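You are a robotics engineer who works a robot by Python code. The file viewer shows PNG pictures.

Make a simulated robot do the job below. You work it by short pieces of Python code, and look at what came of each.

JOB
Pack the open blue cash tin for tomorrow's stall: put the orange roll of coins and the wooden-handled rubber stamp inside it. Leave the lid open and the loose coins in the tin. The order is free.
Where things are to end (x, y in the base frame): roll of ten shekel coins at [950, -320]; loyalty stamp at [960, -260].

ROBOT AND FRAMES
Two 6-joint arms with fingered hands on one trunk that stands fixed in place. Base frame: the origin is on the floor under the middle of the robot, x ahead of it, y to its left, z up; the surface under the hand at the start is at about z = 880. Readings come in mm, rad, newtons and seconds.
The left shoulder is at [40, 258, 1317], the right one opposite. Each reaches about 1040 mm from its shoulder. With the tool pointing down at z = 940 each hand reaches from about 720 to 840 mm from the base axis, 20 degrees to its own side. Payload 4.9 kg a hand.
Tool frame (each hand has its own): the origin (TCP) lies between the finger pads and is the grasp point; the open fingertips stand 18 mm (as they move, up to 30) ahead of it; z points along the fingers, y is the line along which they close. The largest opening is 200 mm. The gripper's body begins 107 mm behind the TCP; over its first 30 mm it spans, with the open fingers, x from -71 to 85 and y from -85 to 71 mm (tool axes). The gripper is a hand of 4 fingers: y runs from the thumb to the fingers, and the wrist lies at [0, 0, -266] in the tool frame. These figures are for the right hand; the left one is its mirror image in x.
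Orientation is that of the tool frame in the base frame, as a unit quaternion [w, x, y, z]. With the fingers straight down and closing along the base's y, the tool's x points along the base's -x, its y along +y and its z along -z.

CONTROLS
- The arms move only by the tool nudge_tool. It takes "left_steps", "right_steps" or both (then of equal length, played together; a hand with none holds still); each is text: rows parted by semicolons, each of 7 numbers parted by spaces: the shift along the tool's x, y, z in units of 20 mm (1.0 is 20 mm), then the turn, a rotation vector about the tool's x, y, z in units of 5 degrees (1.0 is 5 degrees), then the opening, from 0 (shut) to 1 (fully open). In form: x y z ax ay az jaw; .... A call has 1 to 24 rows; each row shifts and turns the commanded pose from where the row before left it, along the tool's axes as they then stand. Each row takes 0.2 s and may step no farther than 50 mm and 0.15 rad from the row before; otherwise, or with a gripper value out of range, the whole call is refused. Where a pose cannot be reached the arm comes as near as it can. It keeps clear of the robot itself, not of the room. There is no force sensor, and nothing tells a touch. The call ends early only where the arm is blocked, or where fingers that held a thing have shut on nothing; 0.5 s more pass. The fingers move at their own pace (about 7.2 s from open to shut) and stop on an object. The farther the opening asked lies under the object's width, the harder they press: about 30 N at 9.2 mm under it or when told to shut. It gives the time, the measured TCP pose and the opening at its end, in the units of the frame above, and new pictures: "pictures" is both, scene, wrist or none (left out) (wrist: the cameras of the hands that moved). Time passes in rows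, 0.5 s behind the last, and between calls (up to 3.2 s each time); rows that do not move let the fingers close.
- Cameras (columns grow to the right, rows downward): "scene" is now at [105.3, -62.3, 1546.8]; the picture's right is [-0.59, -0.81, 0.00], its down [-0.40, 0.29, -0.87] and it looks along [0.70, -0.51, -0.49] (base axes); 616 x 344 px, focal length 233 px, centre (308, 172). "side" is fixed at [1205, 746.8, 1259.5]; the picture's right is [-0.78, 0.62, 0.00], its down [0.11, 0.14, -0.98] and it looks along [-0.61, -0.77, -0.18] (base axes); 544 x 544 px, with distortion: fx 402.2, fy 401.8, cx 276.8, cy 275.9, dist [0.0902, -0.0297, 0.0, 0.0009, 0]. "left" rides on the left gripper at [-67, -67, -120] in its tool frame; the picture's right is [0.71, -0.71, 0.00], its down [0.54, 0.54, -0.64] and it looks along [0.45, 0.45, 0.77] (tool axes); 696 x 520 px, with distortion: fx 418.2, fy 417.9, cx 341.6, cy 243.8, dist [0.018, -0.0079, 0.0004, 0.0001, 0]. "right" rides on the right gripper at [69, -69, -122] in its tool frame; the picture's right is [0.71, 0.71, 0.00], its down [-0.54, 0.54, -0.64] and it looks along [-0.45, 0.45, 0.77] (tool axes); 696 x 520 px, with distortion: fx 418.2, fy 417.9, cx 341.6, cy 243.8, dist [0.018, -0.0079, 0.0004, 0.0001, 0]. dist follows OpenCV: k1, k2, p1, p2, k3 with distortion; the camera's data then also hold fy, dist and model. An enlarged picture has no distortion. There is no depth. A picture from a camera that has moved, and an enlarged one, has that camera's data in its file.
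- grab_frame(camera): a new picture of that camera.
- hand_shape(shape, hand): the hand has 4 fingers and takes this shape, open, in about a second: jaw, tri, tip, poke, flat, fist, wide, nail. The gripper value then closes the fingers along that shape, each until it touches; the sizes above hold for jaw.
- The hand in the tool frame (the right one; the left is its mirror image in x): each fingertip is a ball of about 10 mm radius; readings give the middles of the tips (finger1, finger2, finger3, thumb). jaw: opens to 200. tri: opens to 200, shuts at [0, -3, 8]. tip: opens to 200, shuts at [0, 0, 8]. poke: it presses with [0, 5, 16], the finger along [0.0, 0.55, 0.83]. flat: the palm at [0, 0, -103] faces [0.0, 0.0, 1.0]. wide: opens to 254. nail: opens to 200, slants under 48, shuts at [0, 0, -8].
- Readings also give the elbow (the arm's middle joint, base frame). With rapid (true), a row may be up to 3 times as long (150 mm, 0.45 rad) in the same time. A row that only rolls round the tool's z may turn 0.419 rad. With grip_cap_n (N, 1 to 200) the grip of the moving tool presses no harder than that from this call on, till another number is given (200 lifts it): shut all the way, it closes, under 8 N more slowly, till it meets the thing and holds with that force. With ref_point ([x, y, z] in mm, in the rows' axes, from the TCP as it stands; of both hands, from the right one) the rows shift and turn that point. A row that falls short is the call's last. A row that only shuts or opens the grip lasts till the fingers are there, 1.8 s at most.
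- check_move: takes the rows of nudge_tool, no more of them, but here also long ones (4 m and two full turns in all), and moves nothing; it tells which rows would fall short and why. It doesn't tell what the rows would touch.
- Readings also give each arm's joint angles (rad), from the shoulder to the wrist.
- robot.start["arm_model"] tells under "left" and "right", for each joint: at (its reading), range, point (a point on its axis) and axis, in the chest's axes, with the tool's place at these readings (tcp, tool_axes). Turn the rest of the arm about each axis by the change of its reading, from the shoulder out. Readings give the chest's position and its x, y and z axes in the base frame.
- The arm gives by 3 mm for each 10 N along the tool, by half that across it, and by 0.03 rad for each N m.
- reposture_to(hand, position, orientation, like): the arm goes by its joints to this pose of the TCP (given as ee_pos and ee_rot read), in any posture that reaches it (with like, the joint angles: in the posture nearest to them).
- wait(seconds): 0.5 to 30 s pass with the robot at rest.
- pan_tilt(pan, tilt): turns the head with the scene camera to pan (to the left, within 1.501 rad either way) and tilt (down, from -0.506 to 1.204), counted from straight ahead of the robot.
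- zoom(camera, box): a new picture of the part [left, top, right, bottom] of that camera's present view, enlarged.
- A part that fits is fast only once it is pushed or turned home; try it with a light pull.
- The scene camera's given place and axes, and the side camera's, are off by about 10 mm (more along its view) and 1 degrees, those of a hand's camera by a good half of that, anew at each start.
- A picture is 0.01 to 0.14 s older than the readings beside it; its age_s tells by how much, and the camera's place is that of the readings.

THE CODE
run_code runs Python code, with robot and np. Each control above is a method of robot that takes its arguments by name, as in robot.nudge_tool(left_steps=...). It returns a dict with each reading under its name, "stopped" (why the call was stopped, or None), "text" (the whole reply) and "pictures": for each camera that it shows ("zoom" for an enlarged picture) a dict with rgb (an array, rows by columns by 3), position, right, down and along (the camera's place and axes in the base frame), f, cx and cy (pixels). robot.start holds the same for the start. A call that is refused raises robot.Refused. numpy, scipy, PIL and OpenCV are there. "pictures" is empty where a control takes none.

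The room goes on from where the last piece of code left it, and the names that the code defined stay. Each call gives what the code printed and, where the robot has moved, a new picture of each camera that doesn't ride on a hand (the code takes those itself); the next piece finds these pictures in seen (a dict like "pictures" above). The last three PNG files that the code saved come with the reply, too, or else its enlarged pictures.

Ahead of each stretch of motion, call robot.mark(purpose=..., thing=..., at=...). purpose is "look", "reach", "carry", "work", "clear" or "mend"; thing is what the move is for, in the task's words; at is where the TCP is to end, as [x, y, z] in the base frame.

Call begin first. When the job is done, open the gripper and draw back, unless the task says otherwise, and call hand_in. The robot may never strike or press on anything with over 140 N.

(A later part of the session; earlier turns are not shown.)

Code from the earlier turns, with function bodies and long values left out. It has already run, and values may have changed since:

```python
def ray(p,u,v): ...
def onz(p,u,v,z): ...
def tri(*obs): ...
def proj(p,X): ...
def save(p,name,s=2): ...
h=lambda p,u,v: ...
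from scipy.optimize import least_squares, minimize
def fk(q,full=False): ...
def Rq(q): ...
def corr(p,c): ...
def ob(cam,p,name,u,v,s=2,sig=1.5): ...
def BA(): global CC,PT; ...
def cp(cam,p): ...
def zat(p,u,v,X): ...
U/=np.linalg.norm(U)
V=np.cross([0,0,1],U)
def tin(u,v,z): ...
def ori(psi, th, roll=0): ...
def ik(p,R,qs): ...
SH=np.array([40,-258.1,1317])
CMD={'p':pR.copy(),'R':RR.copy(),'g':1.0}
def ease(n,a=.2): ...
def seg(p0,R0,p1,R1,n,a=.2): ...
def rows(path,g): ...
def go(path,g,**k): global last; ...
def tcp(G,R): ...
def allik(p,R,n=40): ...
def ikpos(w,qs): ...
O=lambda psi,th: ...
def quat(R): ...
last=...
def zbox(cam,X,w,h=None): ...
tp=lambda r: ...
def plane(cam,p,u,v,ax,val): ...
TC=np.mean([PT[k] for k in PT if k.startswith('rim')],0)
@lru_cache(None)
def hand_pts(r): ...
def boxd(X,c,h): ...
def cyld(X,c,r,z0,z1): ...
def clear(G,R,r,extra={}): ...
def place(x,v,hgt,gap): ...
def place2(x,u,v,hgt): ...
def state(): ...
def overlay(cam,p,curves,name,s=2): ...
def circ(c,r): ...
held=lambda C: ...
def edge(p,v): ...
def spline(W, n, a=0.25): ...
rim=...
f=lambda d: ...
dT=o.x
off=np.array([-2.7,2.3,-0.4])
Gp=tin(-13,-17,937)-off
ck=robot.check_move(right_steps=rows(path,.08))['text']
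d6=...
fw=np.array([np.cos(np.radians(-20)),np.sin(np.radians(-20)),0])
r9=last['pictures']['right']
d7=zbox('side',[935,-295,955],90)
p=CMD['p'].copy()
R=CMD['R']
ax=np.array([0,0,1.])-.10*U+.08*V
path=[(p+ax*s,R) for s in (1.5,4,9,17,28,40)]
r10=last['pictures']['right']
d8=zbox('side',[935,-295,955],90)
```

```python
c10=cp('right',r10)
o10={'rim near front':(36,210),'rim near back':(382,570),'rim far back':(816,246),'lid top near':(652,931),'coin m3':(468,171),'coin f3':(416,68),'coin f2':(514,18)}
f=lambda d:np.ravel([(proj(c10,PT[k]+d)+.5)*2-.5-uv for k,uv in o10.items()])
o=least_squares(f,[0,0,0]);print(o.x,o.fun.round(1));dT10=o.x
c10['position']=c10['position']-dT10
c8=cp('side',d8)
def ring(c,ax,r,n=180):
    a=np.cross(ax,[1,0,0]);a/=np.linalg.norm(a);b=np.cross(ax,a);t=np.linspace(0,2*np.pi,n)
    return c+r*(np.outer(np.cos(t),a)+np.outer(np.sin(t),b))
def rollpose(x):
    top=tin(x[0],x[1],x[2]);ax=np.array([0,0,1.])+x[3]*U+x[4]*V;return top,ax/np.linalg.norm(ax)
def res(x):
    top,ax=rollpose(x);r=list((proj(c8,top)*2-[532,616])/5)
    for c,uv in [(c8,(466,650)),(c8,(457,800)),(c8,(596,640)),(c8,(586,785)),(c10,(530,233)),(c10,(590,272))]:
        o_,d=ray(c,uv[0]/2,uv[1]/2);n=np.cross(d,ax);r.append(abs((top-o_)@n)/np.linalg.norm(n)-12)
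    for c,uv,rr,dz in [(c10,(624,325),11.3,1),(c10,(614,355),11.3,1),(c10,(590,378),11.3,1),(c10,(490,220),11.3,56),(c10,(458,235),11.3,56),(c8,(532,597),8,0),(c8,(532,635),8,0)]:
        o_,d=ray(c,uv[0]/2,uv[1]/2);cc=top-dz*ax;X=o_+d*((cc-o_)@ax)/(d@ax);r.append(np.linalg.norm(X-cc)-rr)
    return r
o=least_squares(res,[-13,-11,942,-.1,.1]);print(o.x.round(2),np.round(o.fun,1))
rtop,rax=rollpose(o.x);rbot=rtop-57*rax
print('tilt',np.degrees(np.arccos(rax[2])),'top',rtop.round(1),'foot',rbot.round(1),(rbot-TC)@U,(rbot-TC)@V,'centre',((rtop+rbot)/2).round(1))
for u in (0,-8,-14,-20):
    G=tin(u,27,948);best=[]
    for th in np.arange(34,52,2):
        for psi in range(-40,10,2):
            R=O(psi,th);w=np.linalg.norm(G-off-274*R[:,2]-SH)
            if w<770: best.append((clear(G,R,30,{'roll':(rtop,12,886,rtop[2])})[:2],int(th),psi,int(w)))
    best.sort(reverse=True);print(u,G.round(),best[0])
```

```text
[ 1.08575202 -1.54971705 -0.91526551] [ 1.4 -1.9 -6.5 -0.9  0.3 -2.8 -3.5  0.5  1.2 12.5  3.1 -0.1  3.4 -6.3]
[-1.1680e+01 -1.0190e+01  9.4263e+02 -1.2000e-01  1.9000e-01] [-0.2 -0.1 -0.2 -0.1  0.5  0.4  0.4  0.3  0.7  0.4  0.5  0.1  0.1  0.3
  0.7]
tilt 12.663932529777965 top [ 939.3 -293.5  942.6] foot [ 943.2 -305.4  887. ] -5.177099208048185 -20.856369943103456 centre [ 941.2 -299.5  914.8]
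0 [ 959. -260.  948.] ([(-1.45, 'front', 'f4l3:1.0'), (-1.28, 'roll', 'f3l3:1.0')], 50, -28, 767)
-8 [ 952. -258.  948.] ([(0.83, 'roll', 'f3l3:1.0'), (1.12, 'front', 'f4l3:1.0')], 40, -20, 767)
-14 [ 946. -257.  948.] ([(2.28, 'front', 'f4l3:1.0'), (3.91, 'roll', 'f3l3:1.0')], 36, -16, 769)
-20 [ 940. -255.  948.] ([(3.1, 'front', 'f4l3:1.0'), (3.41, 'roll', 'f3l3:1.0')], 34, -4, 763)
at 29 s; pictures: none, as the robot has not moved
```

```python
off=np.array([-1.5,.7,.5])
G=tin(-7,-18.7,947.5);best=[]
for th in np.arange(37,46,.5):
    for psi in range(-38,-20):
        R=O(psi,th);w=np.linalg.norm(G-off-274*R[:,2]-SH)
        if w<771: best.append((clear(G,R,24.5)[:2],float(th),psi,int(w)))
best.sort(reverse=True);print(best[:3]);print([b for b in best if b[1]<=40][:1])
G0=CMD['p']+8*CMD['R'][:,2];print((G0+off-TC)@U,(G0+off-TC)@V,G0)
W=[(-15,-11.5,972,-30,39),(-15,-10,961,-30.3,39.5),(-14.5,-9.5,952,-30.6,40),(-13.7,-10,948,-31,40.3),(-12.4,-11.6,947.3,-31,40.3),(-11.2,-13.2,947.3,-31,40.3),(-10,-14.8,947.5,-31,40.3),(-8.9,-16.3,947.8,-31,40.3),(-7.9,-17.6,948,-31,40.3),(-7,-18.7,948.2,-31,40.3)]
path=[(tcp(tin(*w[:3])-off,O(*w[3:])),O(*w[3:])) for w in W]
gs=[.22,.2,.185,.168]+[.168]*6
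for w,r_ in zip(W,[32,30,27,24.5]+[24.5]*6):
    R=O(*w[3:]);G=tin(*w[:3]);T=tcp(G,R)+tp(r_)@R.T
    print(w,clear(G,R,r_)[:1],[(round(float(np.linalg.norm(np.cross(t-rtop,rax))),1),round(float((t-rtop)@rax),1)) for t in T[2:]])
print(robot.check_move(right_steps=rows(path,gs))['text'][:100])
```

```text
[([(7.81, 'lidtop', 'f2l1:1.0'), (9.4, 'back', 'f3l2:1.0')], 45.5, -36, 769), ([(7.58, 'lidtop', 'f2l1:1.0'), (9.65, 'back', 'f3l2:1.0')], 45.0, -36, 770), ([(7.36, 'lidtop', 'f2l1:1.0'), (8.91, 'back', 'f3l2:1.0')], 45.5, -35, 767)]
[([(3.63, 'lidtop', 'f2l1:1.0'), (5.48, 'latch', 'f2l1:1.0')], 40.0, -31, 770)]
-13.672832863821187 -15.28306001068147 [ 937.6954978  -298.71001337  978.4       ]
(-15, -11.5, 972, -30, 39) [(11.2, 'lidtop', 'f2l2:0.6')] [(32.4, 14.4), (24.8, 21.1)]
(-15, -10, 961, -30.3, 39.5) [(11.41, 'lidtop', 'f2l2:0.3')] [(29.5, 4.7), (26.6, 10.9)]
(-14.5, -9.5, 952, -30.6, 40) [(11.6, 'lidtop', 'f2l1:1.0')] [(26.1, -2.8), (25.8, 2.8)]
(-13.7, -10, 948, -31, 40.3) [(12.44, 'lidtop', 'f2l1:1.0')] [(23.4, -5.7), (23.4, -0.8)]
(-12.4, -11.6, 947.3, -31, 40.3) [(10.84, 'lidtop', 'f2l1:1.0')] [(23.1, -6.9), (21.7, -1.9)]
(-11.2, -13.2, 947.3, -31, 40.3) [(9.24, 'lidtop', 'f2l1:1.0')] [(23.1, -7.3), (19.8, -2.3)]
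(-10, -14.8, 947.5, -31, 40.3) [(7.64, 'lidtop', 'f2l1:1.0')] [(23.2, -7.5), (17.8, -2.6)]
(-8.9, -16.3, 947.8, -31, 40.3) [(6.14, 'lidtop', 'f2l1:1.0')] [(23.5, -7.7), (16.0, -2.7)]
(-7.9, -17.6, 948, -31, 40.3) [(4.84, 'lidtop', 'f2l1:1.0')] [(23.8, -7.8), (14.5, -2.8)]
(-7, -18.7, 948.2, -31, 40.3) [(3.75, 'lidtop', 'f2l1:1.0')] [(24.2, -7.9), (13.2, -2.9)]
every row is in reach
right fingertips at the last pose, as now bent (base frame): [[971.0, -292.0,
at 29 s; pictures: scene, side
```

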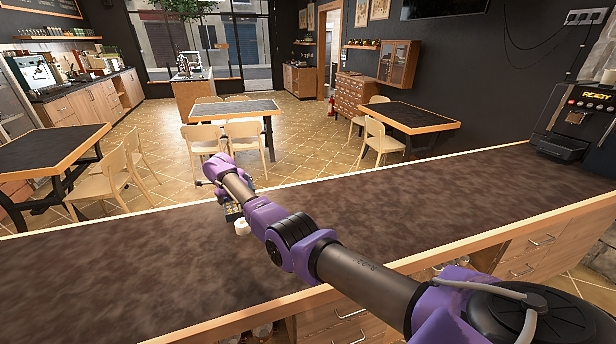

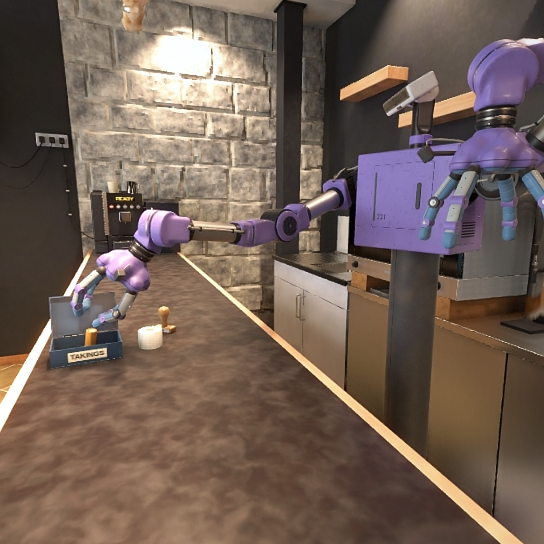

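```python
W=[(-15,-11.5,971,-30.7,39.5),(-15.5,-9.5,960,-31.5,40.7),(-15.2,-8.8,951,-32.4,42),(-14.2,-9.5,946.7,-33,42.5),(-12.7,-11.3,946.2,-33,42.5),(-11.3,-13.1,946.2,-33,42.5),(-10,-14.8,946.4,-33,42.5),(-8.8,-16.4,946.7,-33,42.5),(-7.7,-17.9,947,-33,42.5),(-6.8,-19.1,947.2,-33,42.5)]
path=[(tcp(tin(*w[:3])-off,O(*w[3:])),O(*w[3:])) for w in W]
gs=[.22,.2,.187,.17]+[.17]*6
print(clear(tin(*W[-1][:3]),O(*W[-1][3:]),25)[:2])
ck=robot.check_move(right_steps=rows(path,gs))['text'];print(ck[:60])
if ck.startswith('every'):
    robot.mark(purpose='mend',thing='orange roll of coins',at=[float(v) for v in path[-1][0].round()])
    go(path,gs,pictures='wrist')
    r11=last['pictures']['right'];save(r11,'a.png')
    d9=zbox('side',[935,-295,955],90);overlay('side',d9,rim+[[tin(-5.2,-20.9,886),tin(-5.2,-20.9,943.5)]],'b.png')
```

```text
[(4.5, 'lidtop', 'f2l1:1.0'), (7.38, 'latch', 'f2l1:1.0')]
every row is in reach
right fingertips at the last pose, as 
stopped None pos [938.9, -302.5, 951.3] err [-0.1 -1.4 -1.3] rot err [0.21 0.01 0.14] w 33.8 
tips [[27.1, -0.4, 8.3], [0.5, 27.3, 7.8], [-27.0, 0.9, 8.0], [-0.2, -27.1, 7.8]] 
q [1.136, -0.072, 0.0, 0.408, -0.225, -1.143, 1.899]
at 31 s; pictures: scene, side, a.png, b.png
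```

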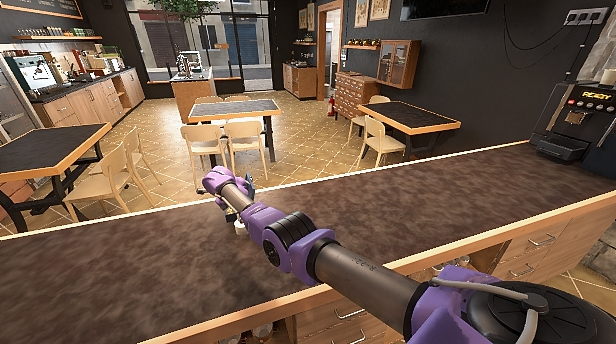

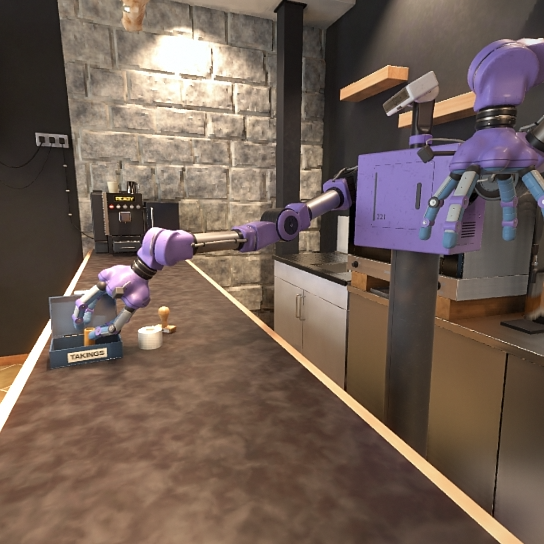

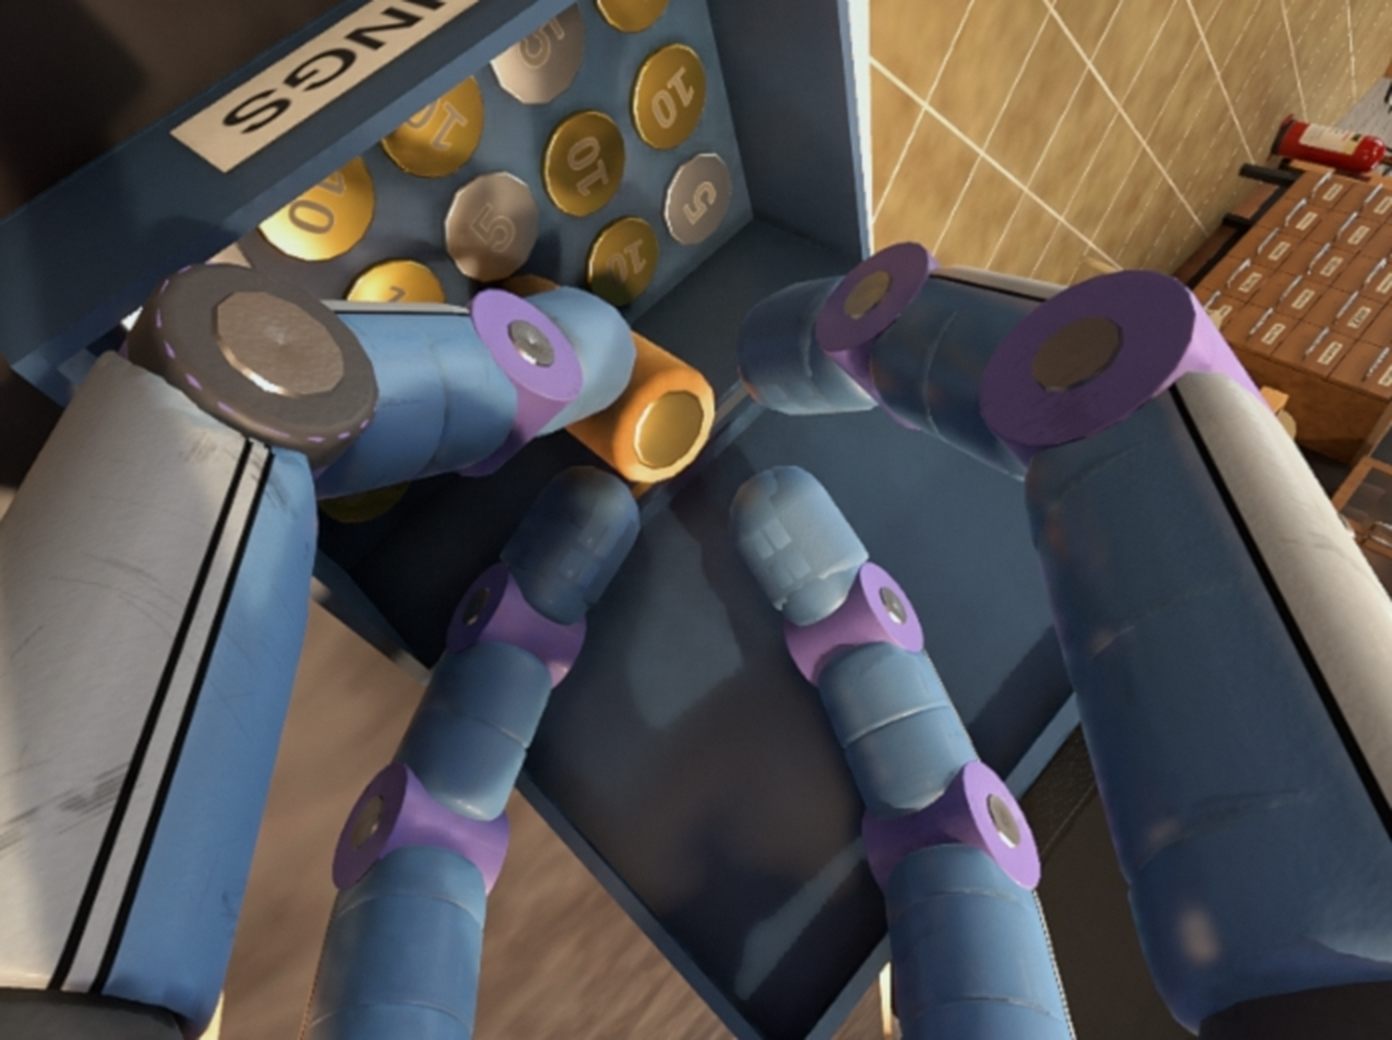

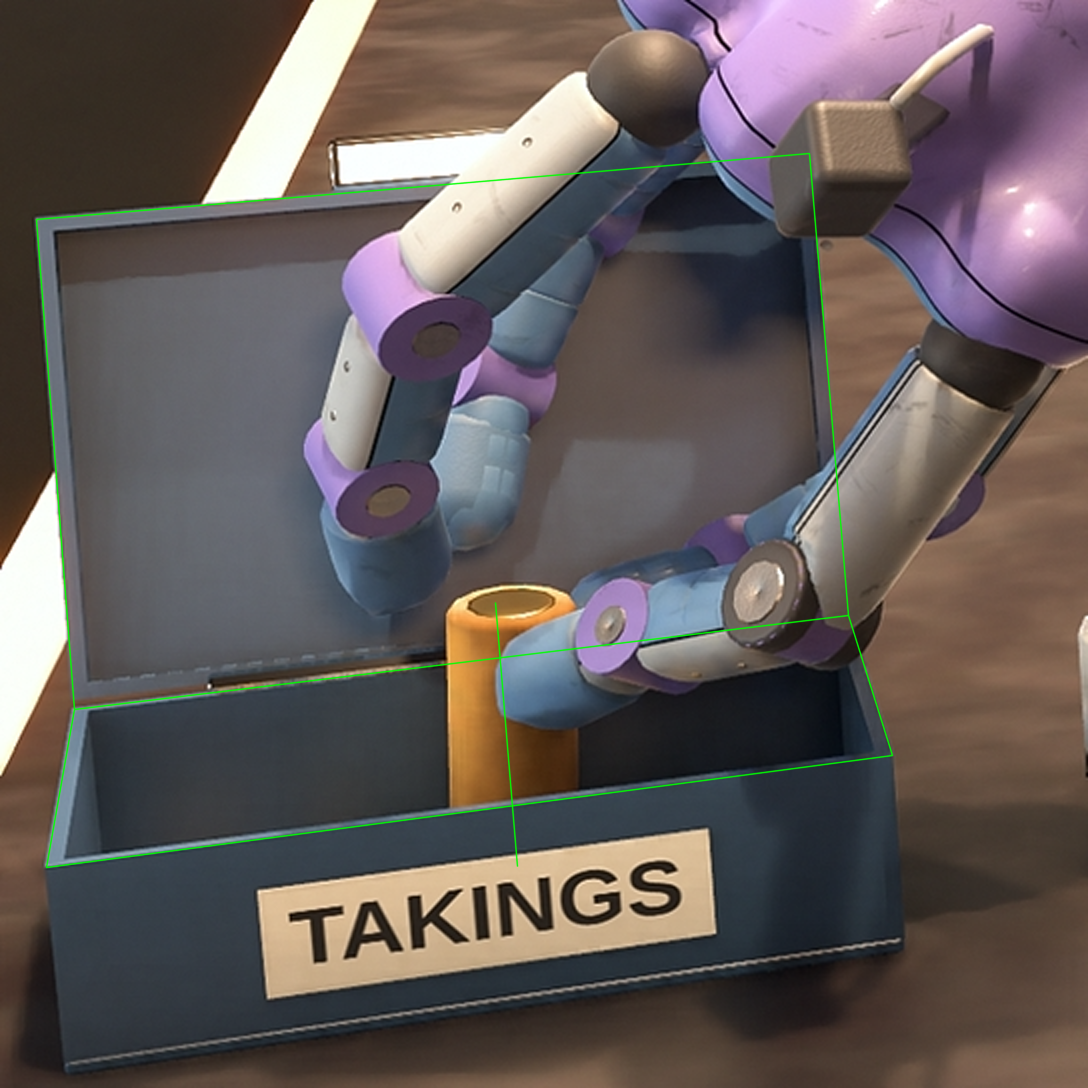

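```python
def fitcam(p,o_):
    c=cp('right',p);f=lambda d:np.ravel([(proj(c,(PT[k] if isinstance(k,str) else tin(*k))+d)+.5)*2-.5-uv for k,uv in o_.items()])
    o=least_squares(f,[0,0,0]);print('dT',o.x.round(1),o.fun.round(1));c['position']=c['position']-o.x;return c,o.x
c11,dT11=fitcam(r11,{'rim near front':(14,366),'coin m3':(491,226),(27,.5,886.2):(584,164),(54,.5,886.2):(669,96),(54,-26.5,886.2):(697,199),(27,-26.5,886.2):(622,261)})
c9=cp('side',d9)
def res(x):
    top,ax=rollpose(x);r=list((proj(c9,top)*2-[511,602])/5)+list((proj(c11,top)*2-[668,429])/5)
    for c,uv in [(c9,(447,630)),(c9,(450,800)),(c9,(578,785)),(c11,(645,337)),(c11,(685,364)),(c11,(575,437)),(c11,(612,469))]:
        o_,d=ray(c,uv[0]/2,uv[1]/2);n=np.cross(d,ax);r.append(abs((top-o_)@n)/np.linalg.norm(n)-12)
    for c,uv,rr,dz in [(c11,(525,276),11.3,56)]:
        o_,d=ray(c,uv[0]/2,uv[1]/2);cc=top-dz*ax;X=o_+d*((cc-o_)@ax)/(d@ax);r.append(np.linalg.norm(X-cc)-rr)
    return r
o=least_squares(res,[-8,-18,942,-.05,.05]);print(np.round(o.x,2).tolist(),np.round(o.fun,1))
rtop,rax=rollpose(o.x);rbot=rtop-57*rax
print('tilt',np.degrees(np.arccos(rax[2])),'foot',(rbot-TC)@U,(rbot-TC)@V)
pm,Rm=state()
for t in last['right_fingertips']:
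    X=pm-dT11+Rm@t;print(round((X-TC)@U,1),round((X-TC)@V,1),X[2].round(1),np.linalg.norm(np.cross(X-rtop,rax)).round(1))
print('off',pm-dT11-CMD['p'])
```

```text
dT [ 1.5 -3.9 -0.9] [-0.8 -3.6  0.6 11.9  1.  -1.   0.5  0.9 -0.4 -3.5 -0.3 -2.8]
[-8.32, -17.05, 944.08, -0.06, 0.07] [ 0.1 -0.1 -0.1 -0.   0.2  0.1  0.1  0.5  0.1  0.3  0.6 -0. ]
tilt 5.07114532047999 foot -4.983223340506865 -20.831756955373756
12.6 -3.7 958.9 25.0
0.0 -40.0 959.7 25.6
-26.6 -31.3 933.8 23.3
-14.5 5.5 933.5 24.1
off [-1.51242629  2.50875961 -0.34991629]
at 31 s; pictures: none, as the robot has not moved
```

```python
R=O(-34.5,43.8);G=tin(-7,-22,947)
print(clear(G,R,24.5)[:2],np.linalg.norm(G-off-274*R[:,2]-SH))
go(seg(CMD['p'],CMD['R'],tcp(G-off,R),R,4),[.17,.153,.153,.137],pictures='wrist')
r12=last['pictures']['right'];save(r12,'a.png')
d10=zbox('side',[935,-295,955],90);overlay('side',d10,rim+[[tin(-5.2,-20.9,886),tin(-5.2,-20.9,943.5)]],'b.png')
```

```text
[(3.11, 'lidtop', 'f2l1:1.0'), (6.4, 'lidnear', 'f3l2:0.4')] 768.3082071850332
stopped None pos [938.4, -303.4, 951.7] err [ 0.3  0.3 -0.6] rot err [ 0.1  -0.15 -0.05] w 27.6 
tips [[22.5, 0.2, 7.4], [-0.4, 23.4, 8.1], [-23.2, -0.1, 8.9], [0.1, -23.1, 7.9]] 
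q [1.133, -0.079, 0.0, 0.407, -0.272, -1.141, 1.951]
at 33 s; pictures: scene, side, a.png, b.png
```

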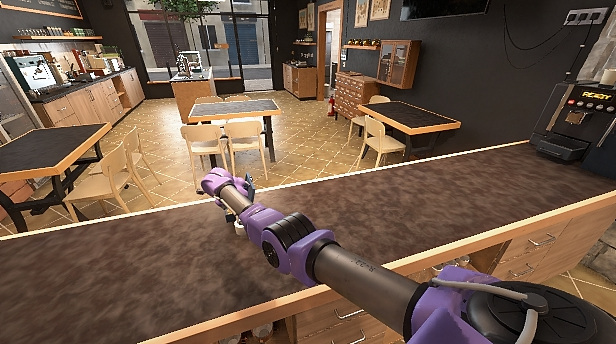

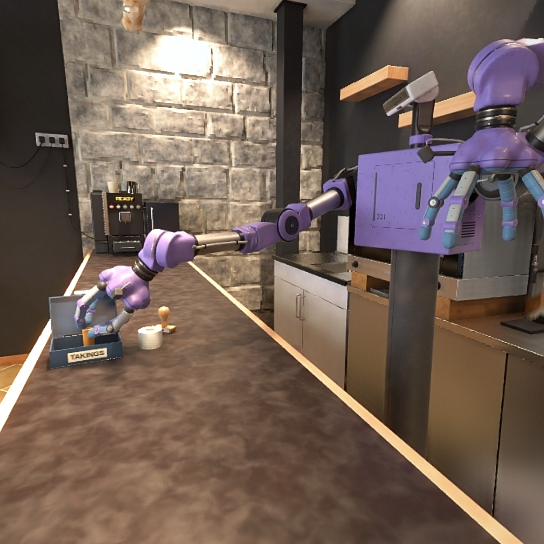

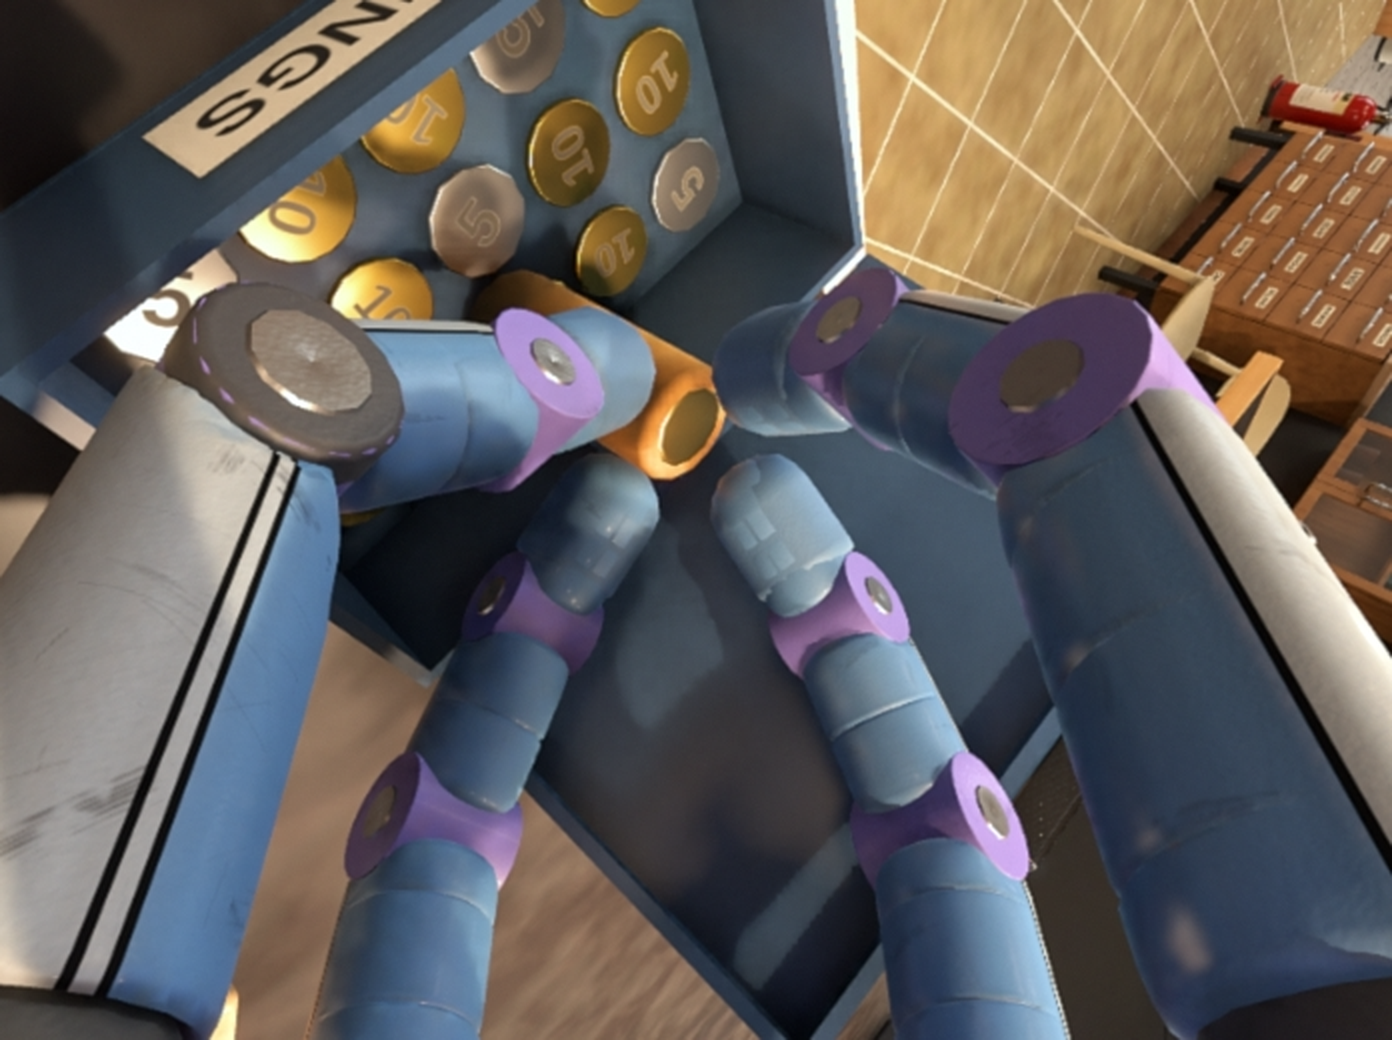

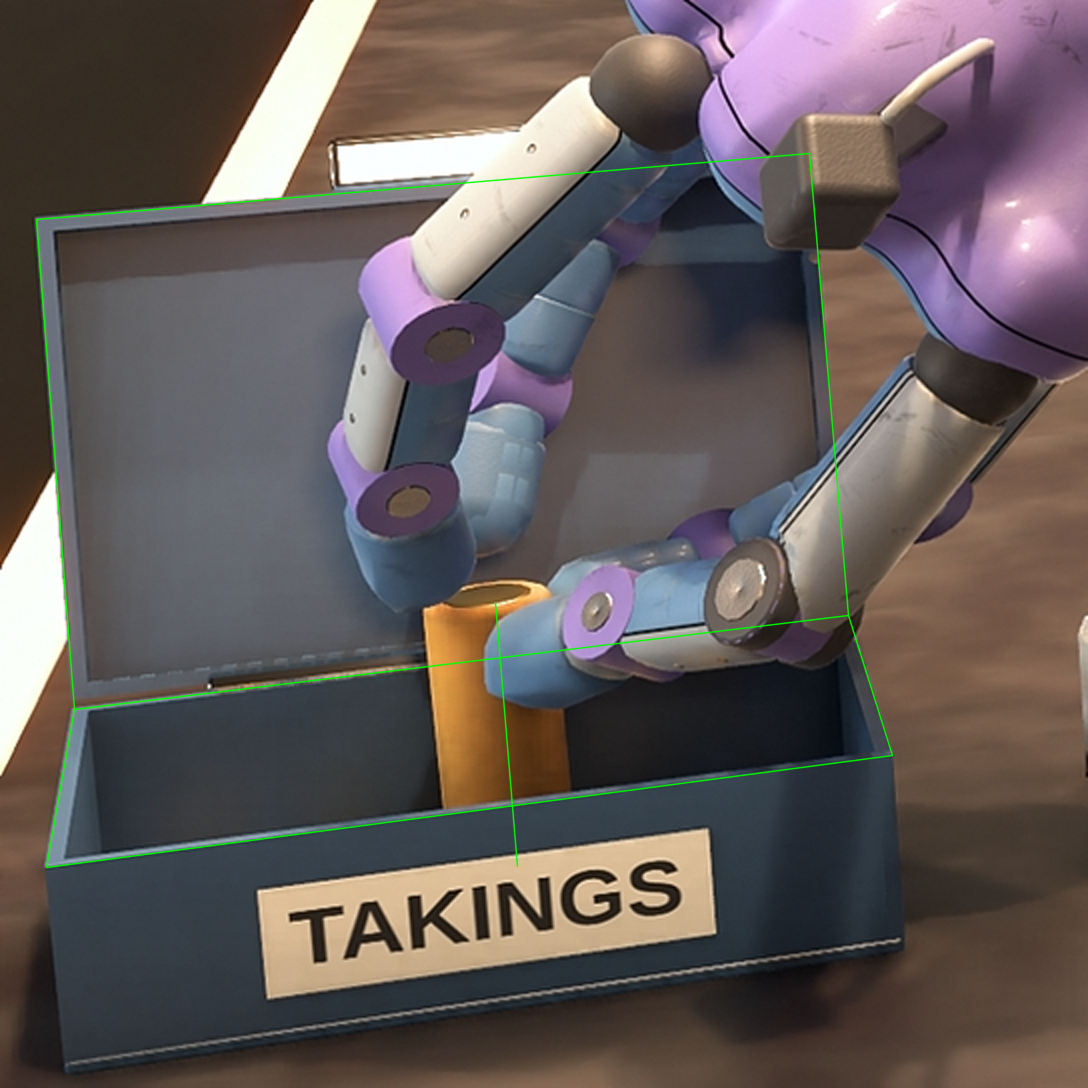

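```python
R=CMD['R'];p=CMD['p'].copy()
bk=-.75*U+.6*V
path=[(p+bk*a+[0,0,b],R) for a,b in [(.7,0),(1.7,0),(3,.5),(5,3),(9,12),(15,28)]]
robot.mark(purpose='clear',thing='orange roll of coins',at=[float(v) for v in path[-1][0].round()])
go(path,[.137,.137,.137,.16,.19,.22],pictures='wrist')
r13=last['pictures']['right'];save(r13,'a.png')
d11=zbox('side',[935,-295,955],90);overlay('side',d11,rim+[[tin(-5.2,-20.9,886),tin(-5.2,-20.9,943.5)]],'b.png')
```

```text
stopped None pos [929.5, -293.6, 978.4] err [ 0.3 -1.3 -1.9] rot err [ 0.1  -0.15 -0.05] w 44.2 
tips [[31.5, 0.4, 8.1], [-0.4, 31.6, 8.1], [-30.9, -0.2, 8.2], [0.3, -32.0, 8.7]] 
q [1.056, -0.094, 0.0, 0.614, -0.201, -1.285, 1.927]
at 34 s; pictures: scene, side, a.png, b.png
```

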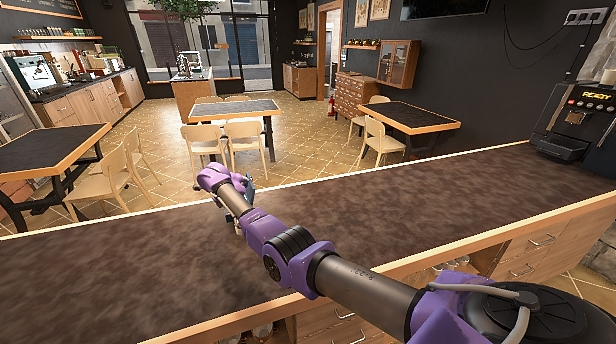

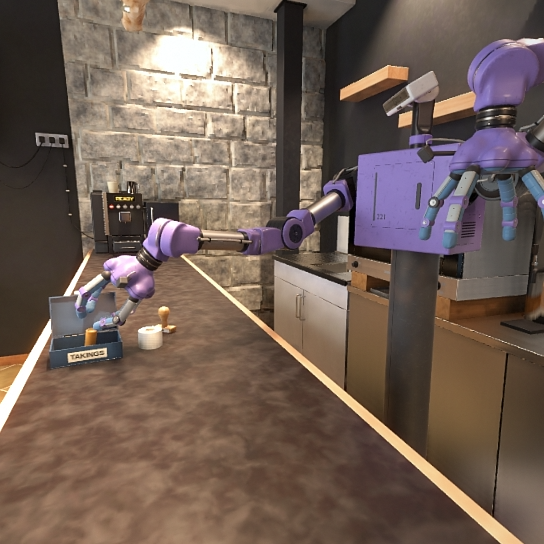

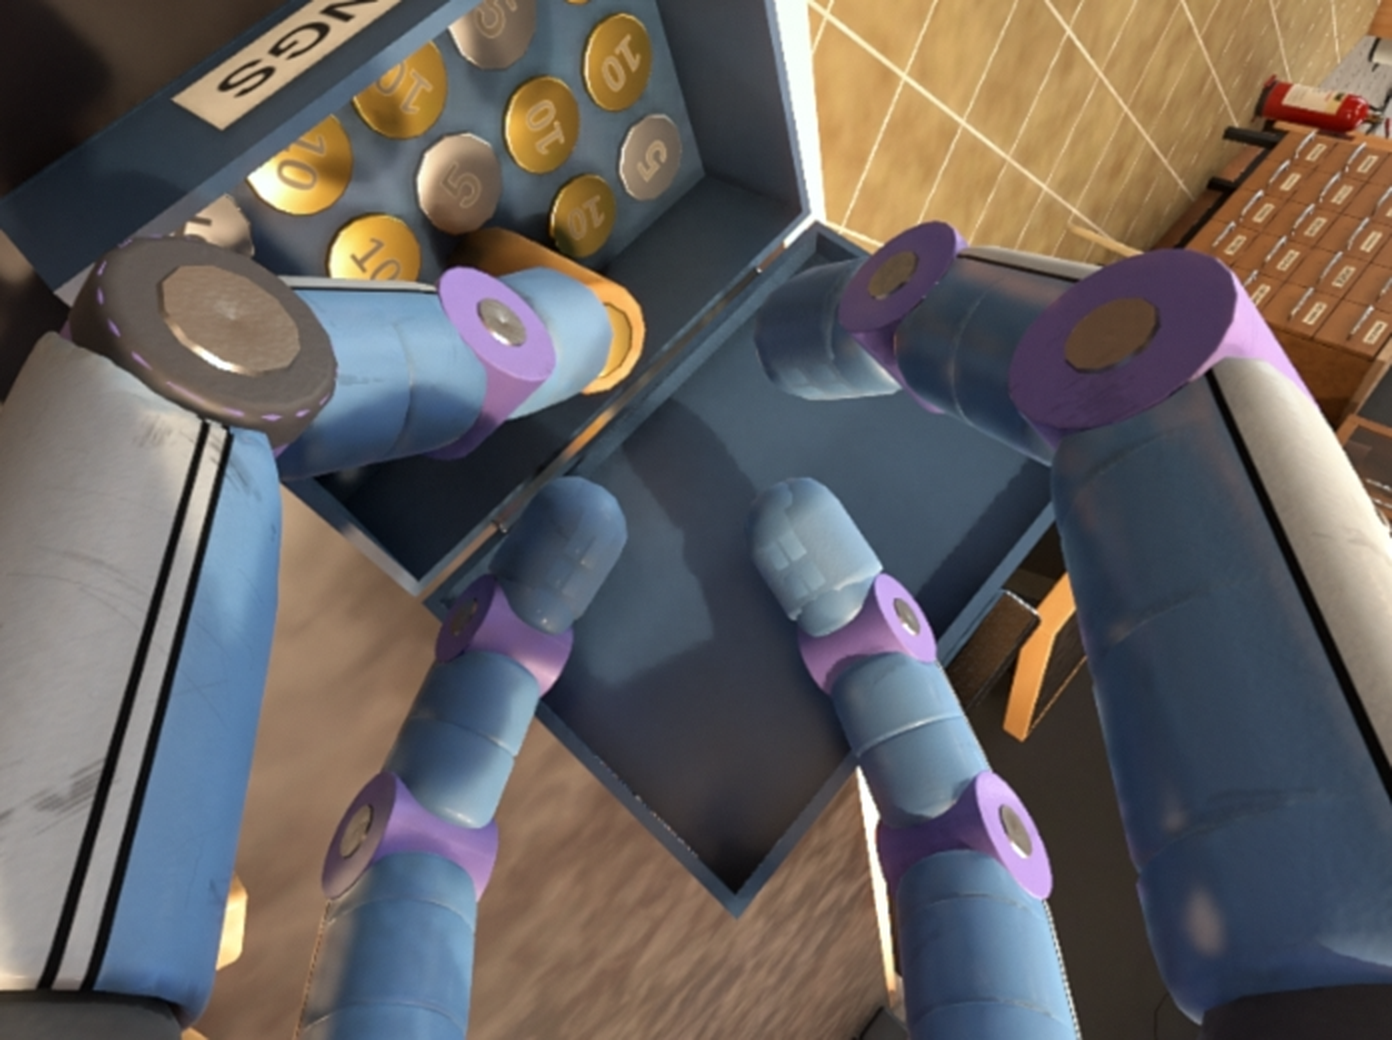

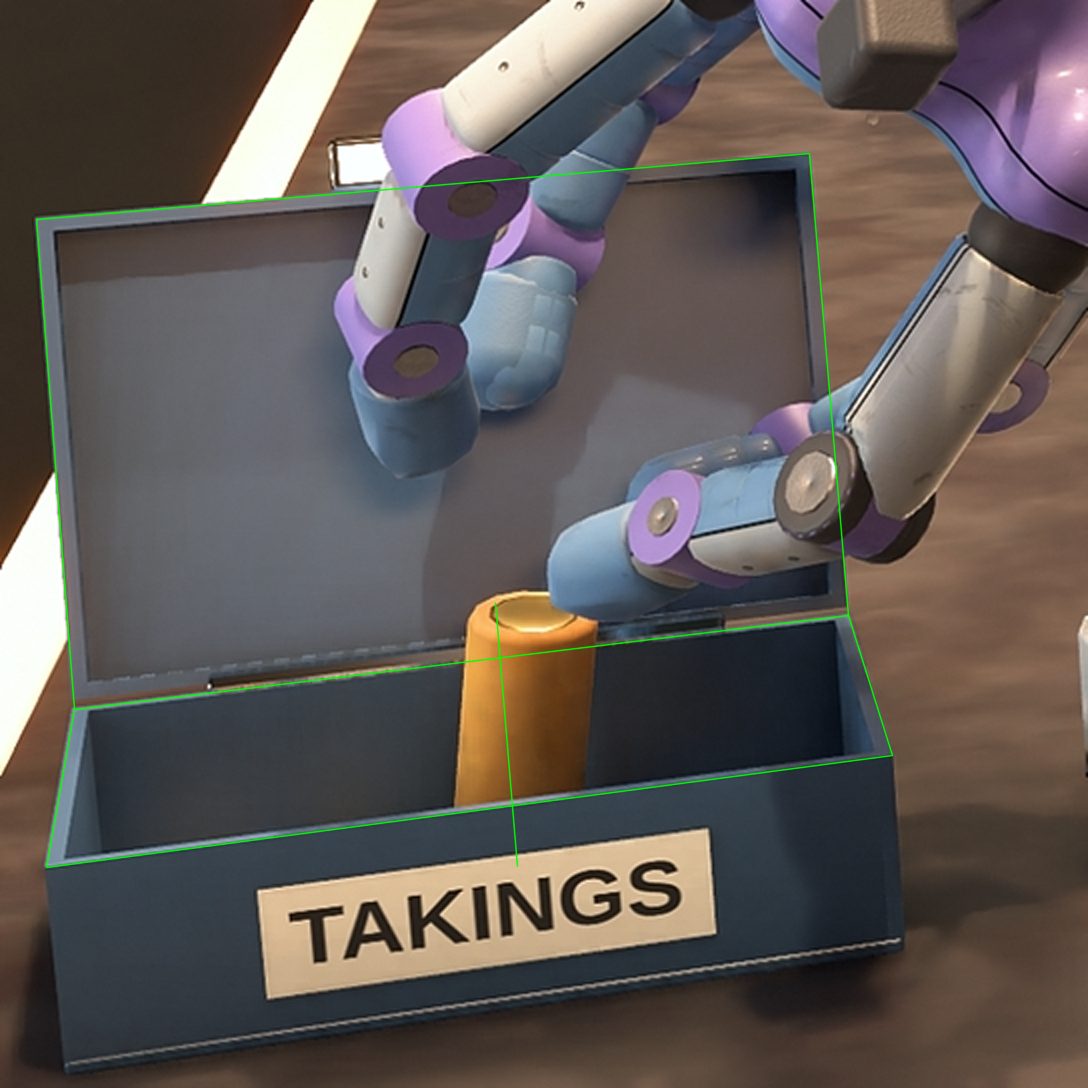

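```python
rtop=tin(-11.7,-10.2,942.6);RO={'roll':(rtop,12,886,942.6)}
for u in (-11,-14,-17):
    G=tin(u,28.5,948.5);best=[]
    for th in np.arange(34,46,1):
        for psi in range(-30,0,1):
            R=O(psi,th);w=np.linalg.norm(G-off-274*R[:,2]-SH)
            if w<770: best.append((clear(G,R,30,RO)[:2],int(th),psi,int(w)))
    best.sort(reverse=True);print(u,G.round())
    for th in (36,38,40): print('    ',[b for b in best if b[1]==th][:1])
G0=CMD['p']+8*CMD['R'][:,2];K=PT['stamp knob']
path=spline([[*G0,-34.5,43.8,0],[895,-275,990,-38,43,0],[830,-275,1003,-46,41,0],[760,-315,1003,-56,39,0],[K[0]+1,K[1]+4,984,-62,38,0]],12)
q=np.array(last['right_joint angles'])
for p,R in path:
    G=p+8*R[:,2];q,e=ik(p,R,q);print(G.round(),q.round(2),round(e,1),clear(G,R,38,{'stamp':(K,16,900,959),**RO})[:1])
Rs=O(-62,38)
print(clear(K,Rs,36)[:1])
print(robot.check_move(right_steps=rows(path+[(tcp(K,Rs),Rs)],.28))['text'])
```

```text
-11 [ 949. -256.  948.]
     [([(1.78, 'roll', 'f3l3:1.0'), (2.78, 'front', 'f4l3:1.0')], 36, -14, 769)]
     [([(2.28, 'front', 'f4l3:1.0'), (4.29, 'roll', 'f3l3:1.0')], 38, -20, 769)]
     [([(1.84, 'front', 'f4l3:1.0'), (5.8, 'roll', 'f3l3:1.0')], 40, -24, 769)]
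-14 [ 946. -255.  948.]
     [([(2.8, 'front', 'f4l3:1.0'), (5.36, 'roll', 'f3l3:1.0')], 36, -17, 769)]
     [([(2.34, 'front', 'f4l3:1.0'), (7.37, 'roll', 'f3l3:1.0')], 38, -22, 769)]
     [([(1.88, 'front', 'f4l3:1.0'), (8.38, 'roll', 'f3l3:1.0')], 40, -25, 768)]
-17 [ 943. -255.  948.]
     [([(2.87, 'front', 'f4l3:1.0'), (8.9, 'roll', 'f2l3:1.0')], 36, -20, 769)]
     [([(2.42, 'front', 'f4l3:1.0'), (8.98, 'roll', 'f2l3:1.0')], 38, -24, 769)]
     [([(1.97, 'front', 'f4l3:1.0'), (8.6, 'near', 'f3l2:1.0')], 40, -27, 768)]
[ 928. -291.  977.] [ 1.03 -0.11  0.    0.67 -0.2  -1.33  1.94] 0.0 [(11.52, 'lidtop', 'f2l2:0.9')]
[ 915. -281.  983.] [ 0.99 -0.13  0.    0.76 -0.18 -1.4   1.96] 0.0 [(18.0, 'lidtop', 'f2l2:1.0')]
[ 894. -275.  990.] [ 0.93 -0.15  0.    0.88 -0.17 -1.51  2.  ] 0.0 [(21.18, 'lidtop', 'f2l2:1.0')]
[ 871. -275.  997.] [ 0.88 -0.17  0.    0.99 -0.15 -1.61  2.05] 0.0 [(20.18, 'lidnear', 'f2l3:0.3')]
[ 847. -275. 1002.] [ 0.84 -0.19  0.    1.09 -0.14 -1.72  2.1 ] 0.0 [(28.87, 'lidnear', 'f2l3:1.0')]
[ 824. -275. 1003.] [ 0.8  -0.2   0.    1.17 -0.13 -1.8   2.16] 0.0 [(45.18, 'lidnear', 'f2l3:1.0')]
[ 802. -284. 1003.] [ 0.76 -0.21  0.    1.24 -0.11 -1.88  2.21] 0.0 [(49.15, 'paper', 'f4l3:1.0')]
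[ 781. -298. 1003.] [ 0.72 -0.2   0.    1.31 -0.09 -1.95  2.25] 0.0 [(33.65, 'stamp', 'f3l3:1.0')]
[ 762. -313. 1003.] [ 0.69 -0.18  0.    1.37 -0.05 -2.02  2.3 ] 0.0 [(22.7, 'stamp', 'f3l3:1.0')]
[ 746. -327.  997.] [ 0.67 -0.16  0.    1.4  -0.02 -2.07  2.36] 0.0 [(15.22, 'stamp', 'f3l3:1.0')]
[ 736. -337.  989.] [ 0.65 -0.15  0.    1.42 -0.01 -2.09  2.4 ] 0.0 [(10.01, 'stamp', 'f3l3:1.0')]
[ 732. -342.  984.] [ 0.64 -0.14  0.    1.42  0.   -2.1   2.42] 0.0 [(9.56, 'stamp', 'f3l3:1.0')]
[(28.74, 'paper', 'f4l2:0.4')]
every row is in reach
right fingertips at the last pose, as now bent (base frame): [[758.0, -352.0, 956.0], [719.0, -372.0, 956.0], [703.0, -342.0, 929.0], [742.0, -320.0, 928.0]]
at 34 s; pictures: scene, side
```

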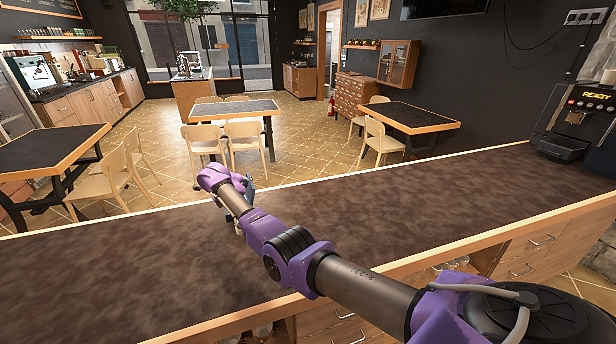

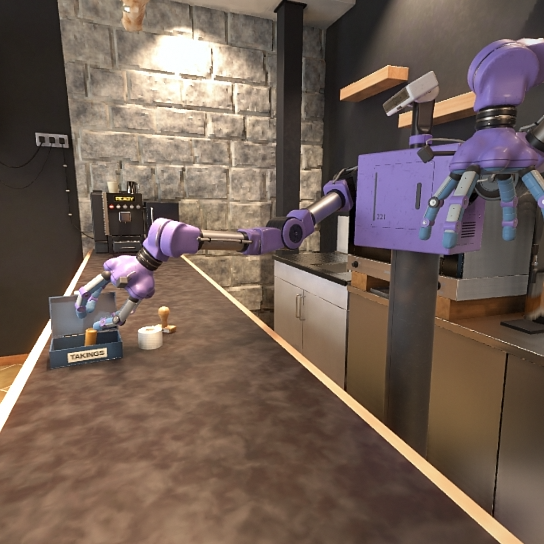

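```python
Gs=K+[1.2,.4,0.5]
path=spline([[*G0,-34.5,43.8,0],[895,-275,990,-38,43,0],[830,-275,1005,-46,41,0],[762,-315,1006,-57,39,0],[Gs[0]+1,Gs[1]+1.5,982,-64,38,0],[Gs[0],Gs[1],962,-64.7,38,0],[*Gs,-64.7,38,0]],17,.3)
gs=np.r_[np.linspace(.24,.29,4),[.29]*10,.27,.25,.23]
robot.mark(purpose='reach',thing='wooden-handled rubber stamp',at=[float(v) for v in path[-1][0].round()])
go(path,gs,pictures='wrist')
SU=np.array([np.cos(np.radians(-56.6)),np.sin(np.radians(-56.6)),0]);SV=np.cross([0,0,1],SU)
stC=[[np.r_[K[:2],z]+a*31*SU+b*14*SV for a,b in [(1,1),(1,-1),(-1,-1),(-1,1),(1,1)]] for z in (897,884.5)]+[circ(K,15.8),[K,K+[0,0,16]]]
r14=last['pictures']['right'];overlay('right',r14,stC,'a.png')
d12=zbox('side',[731,-346,945],90);overlay('side',d12,stC,'b.png')
pm,Rm=state();print(pm+8*Rm[:,2],K)
```

```text
stopped None pos [728.0, -342.3, 949.2] err [-2.3 -0.7  0.1] rot err [ 0.14 -0.08  0.02] w 47.8 
tips [[26.0, -0.3, 4.2], [0.4, 28.5, 4.9], [-27.1, 0.5, 5.1], [0.5, -30.3, 6.2]] 
q [0.611, -0.131, 0.0, 1.361, -0.042, -2.028, 2.47]
[ 730.11565146 -346.73703701  942.88836618] [ 731.15835283 -346.45287356  942.32083323]
at 38 s; pictures: scene, side, a.png, b.png
```

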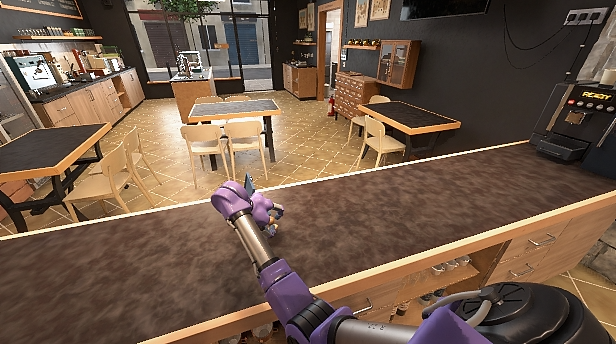

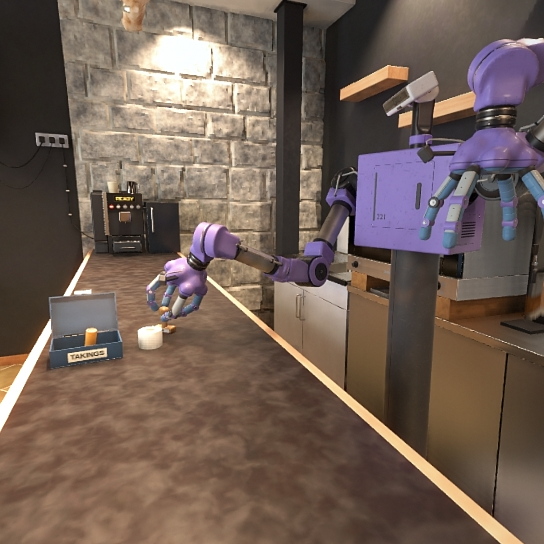

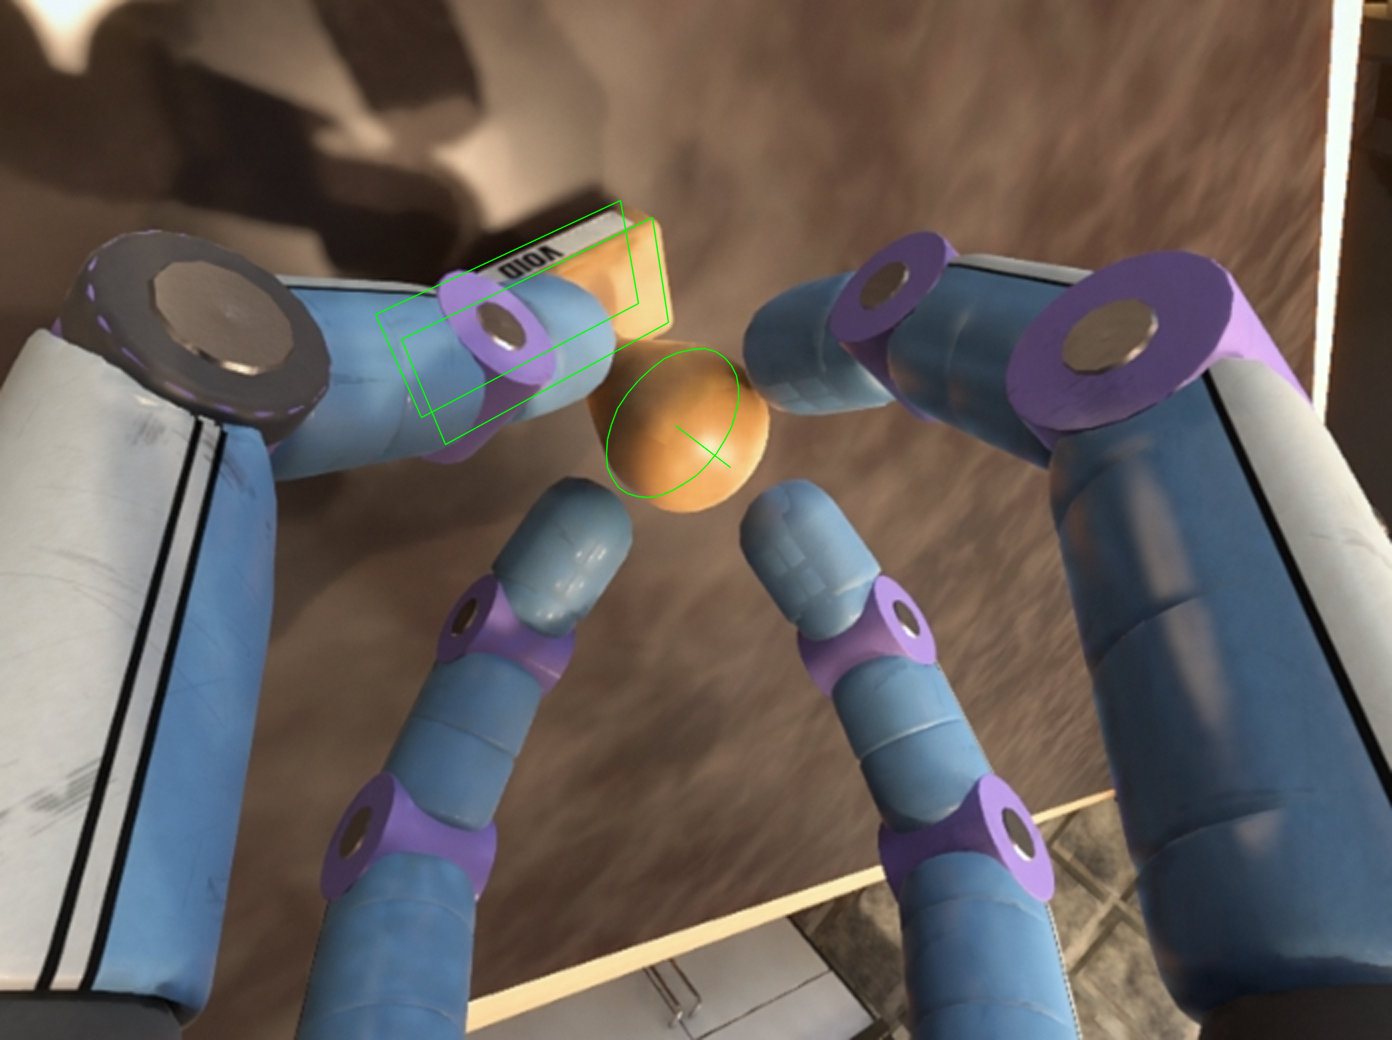

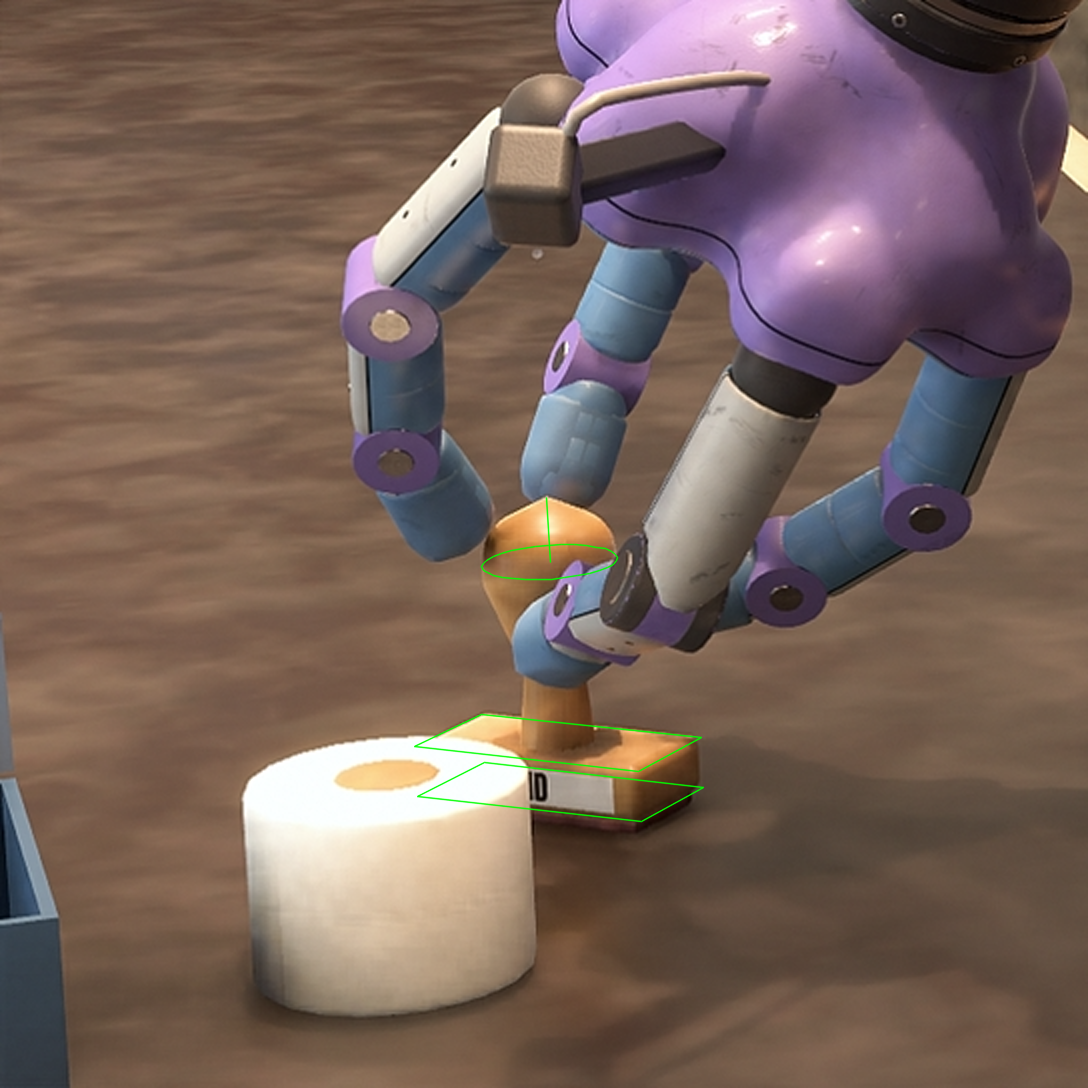

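```python
R=CMD['R'];p=CMD['p']+1.5*R[:,2]+[.5,0,0]
go([(p,R)]*2,[.23,.1],grip_cap_n=12,pictures='wrist')
r15=last['pictures']['right'];overlay('right',r15,stC,'a.png')
d12=zbox('side',[731,-346,945],90);overlay('side',d12,stC,'b.png')
```

```text
stopped None pos [729.6, -341.4, 947.5] err [-1.5  1.  -0.4] rot err [0.13 0.06 0.1 ] w 30.9 
tips [[22.0, -0.2, 7.3], [0.1, 22.3, 6.7], [-22.6, -0.6, 6.7], [0.1, -22.6, 7.3]] 
q [0.616, -0.129, 0.0, 1.349, -0.042, -2.019, 2.471]
at 40 s; pictures: scene, side, a.png, b.png
```

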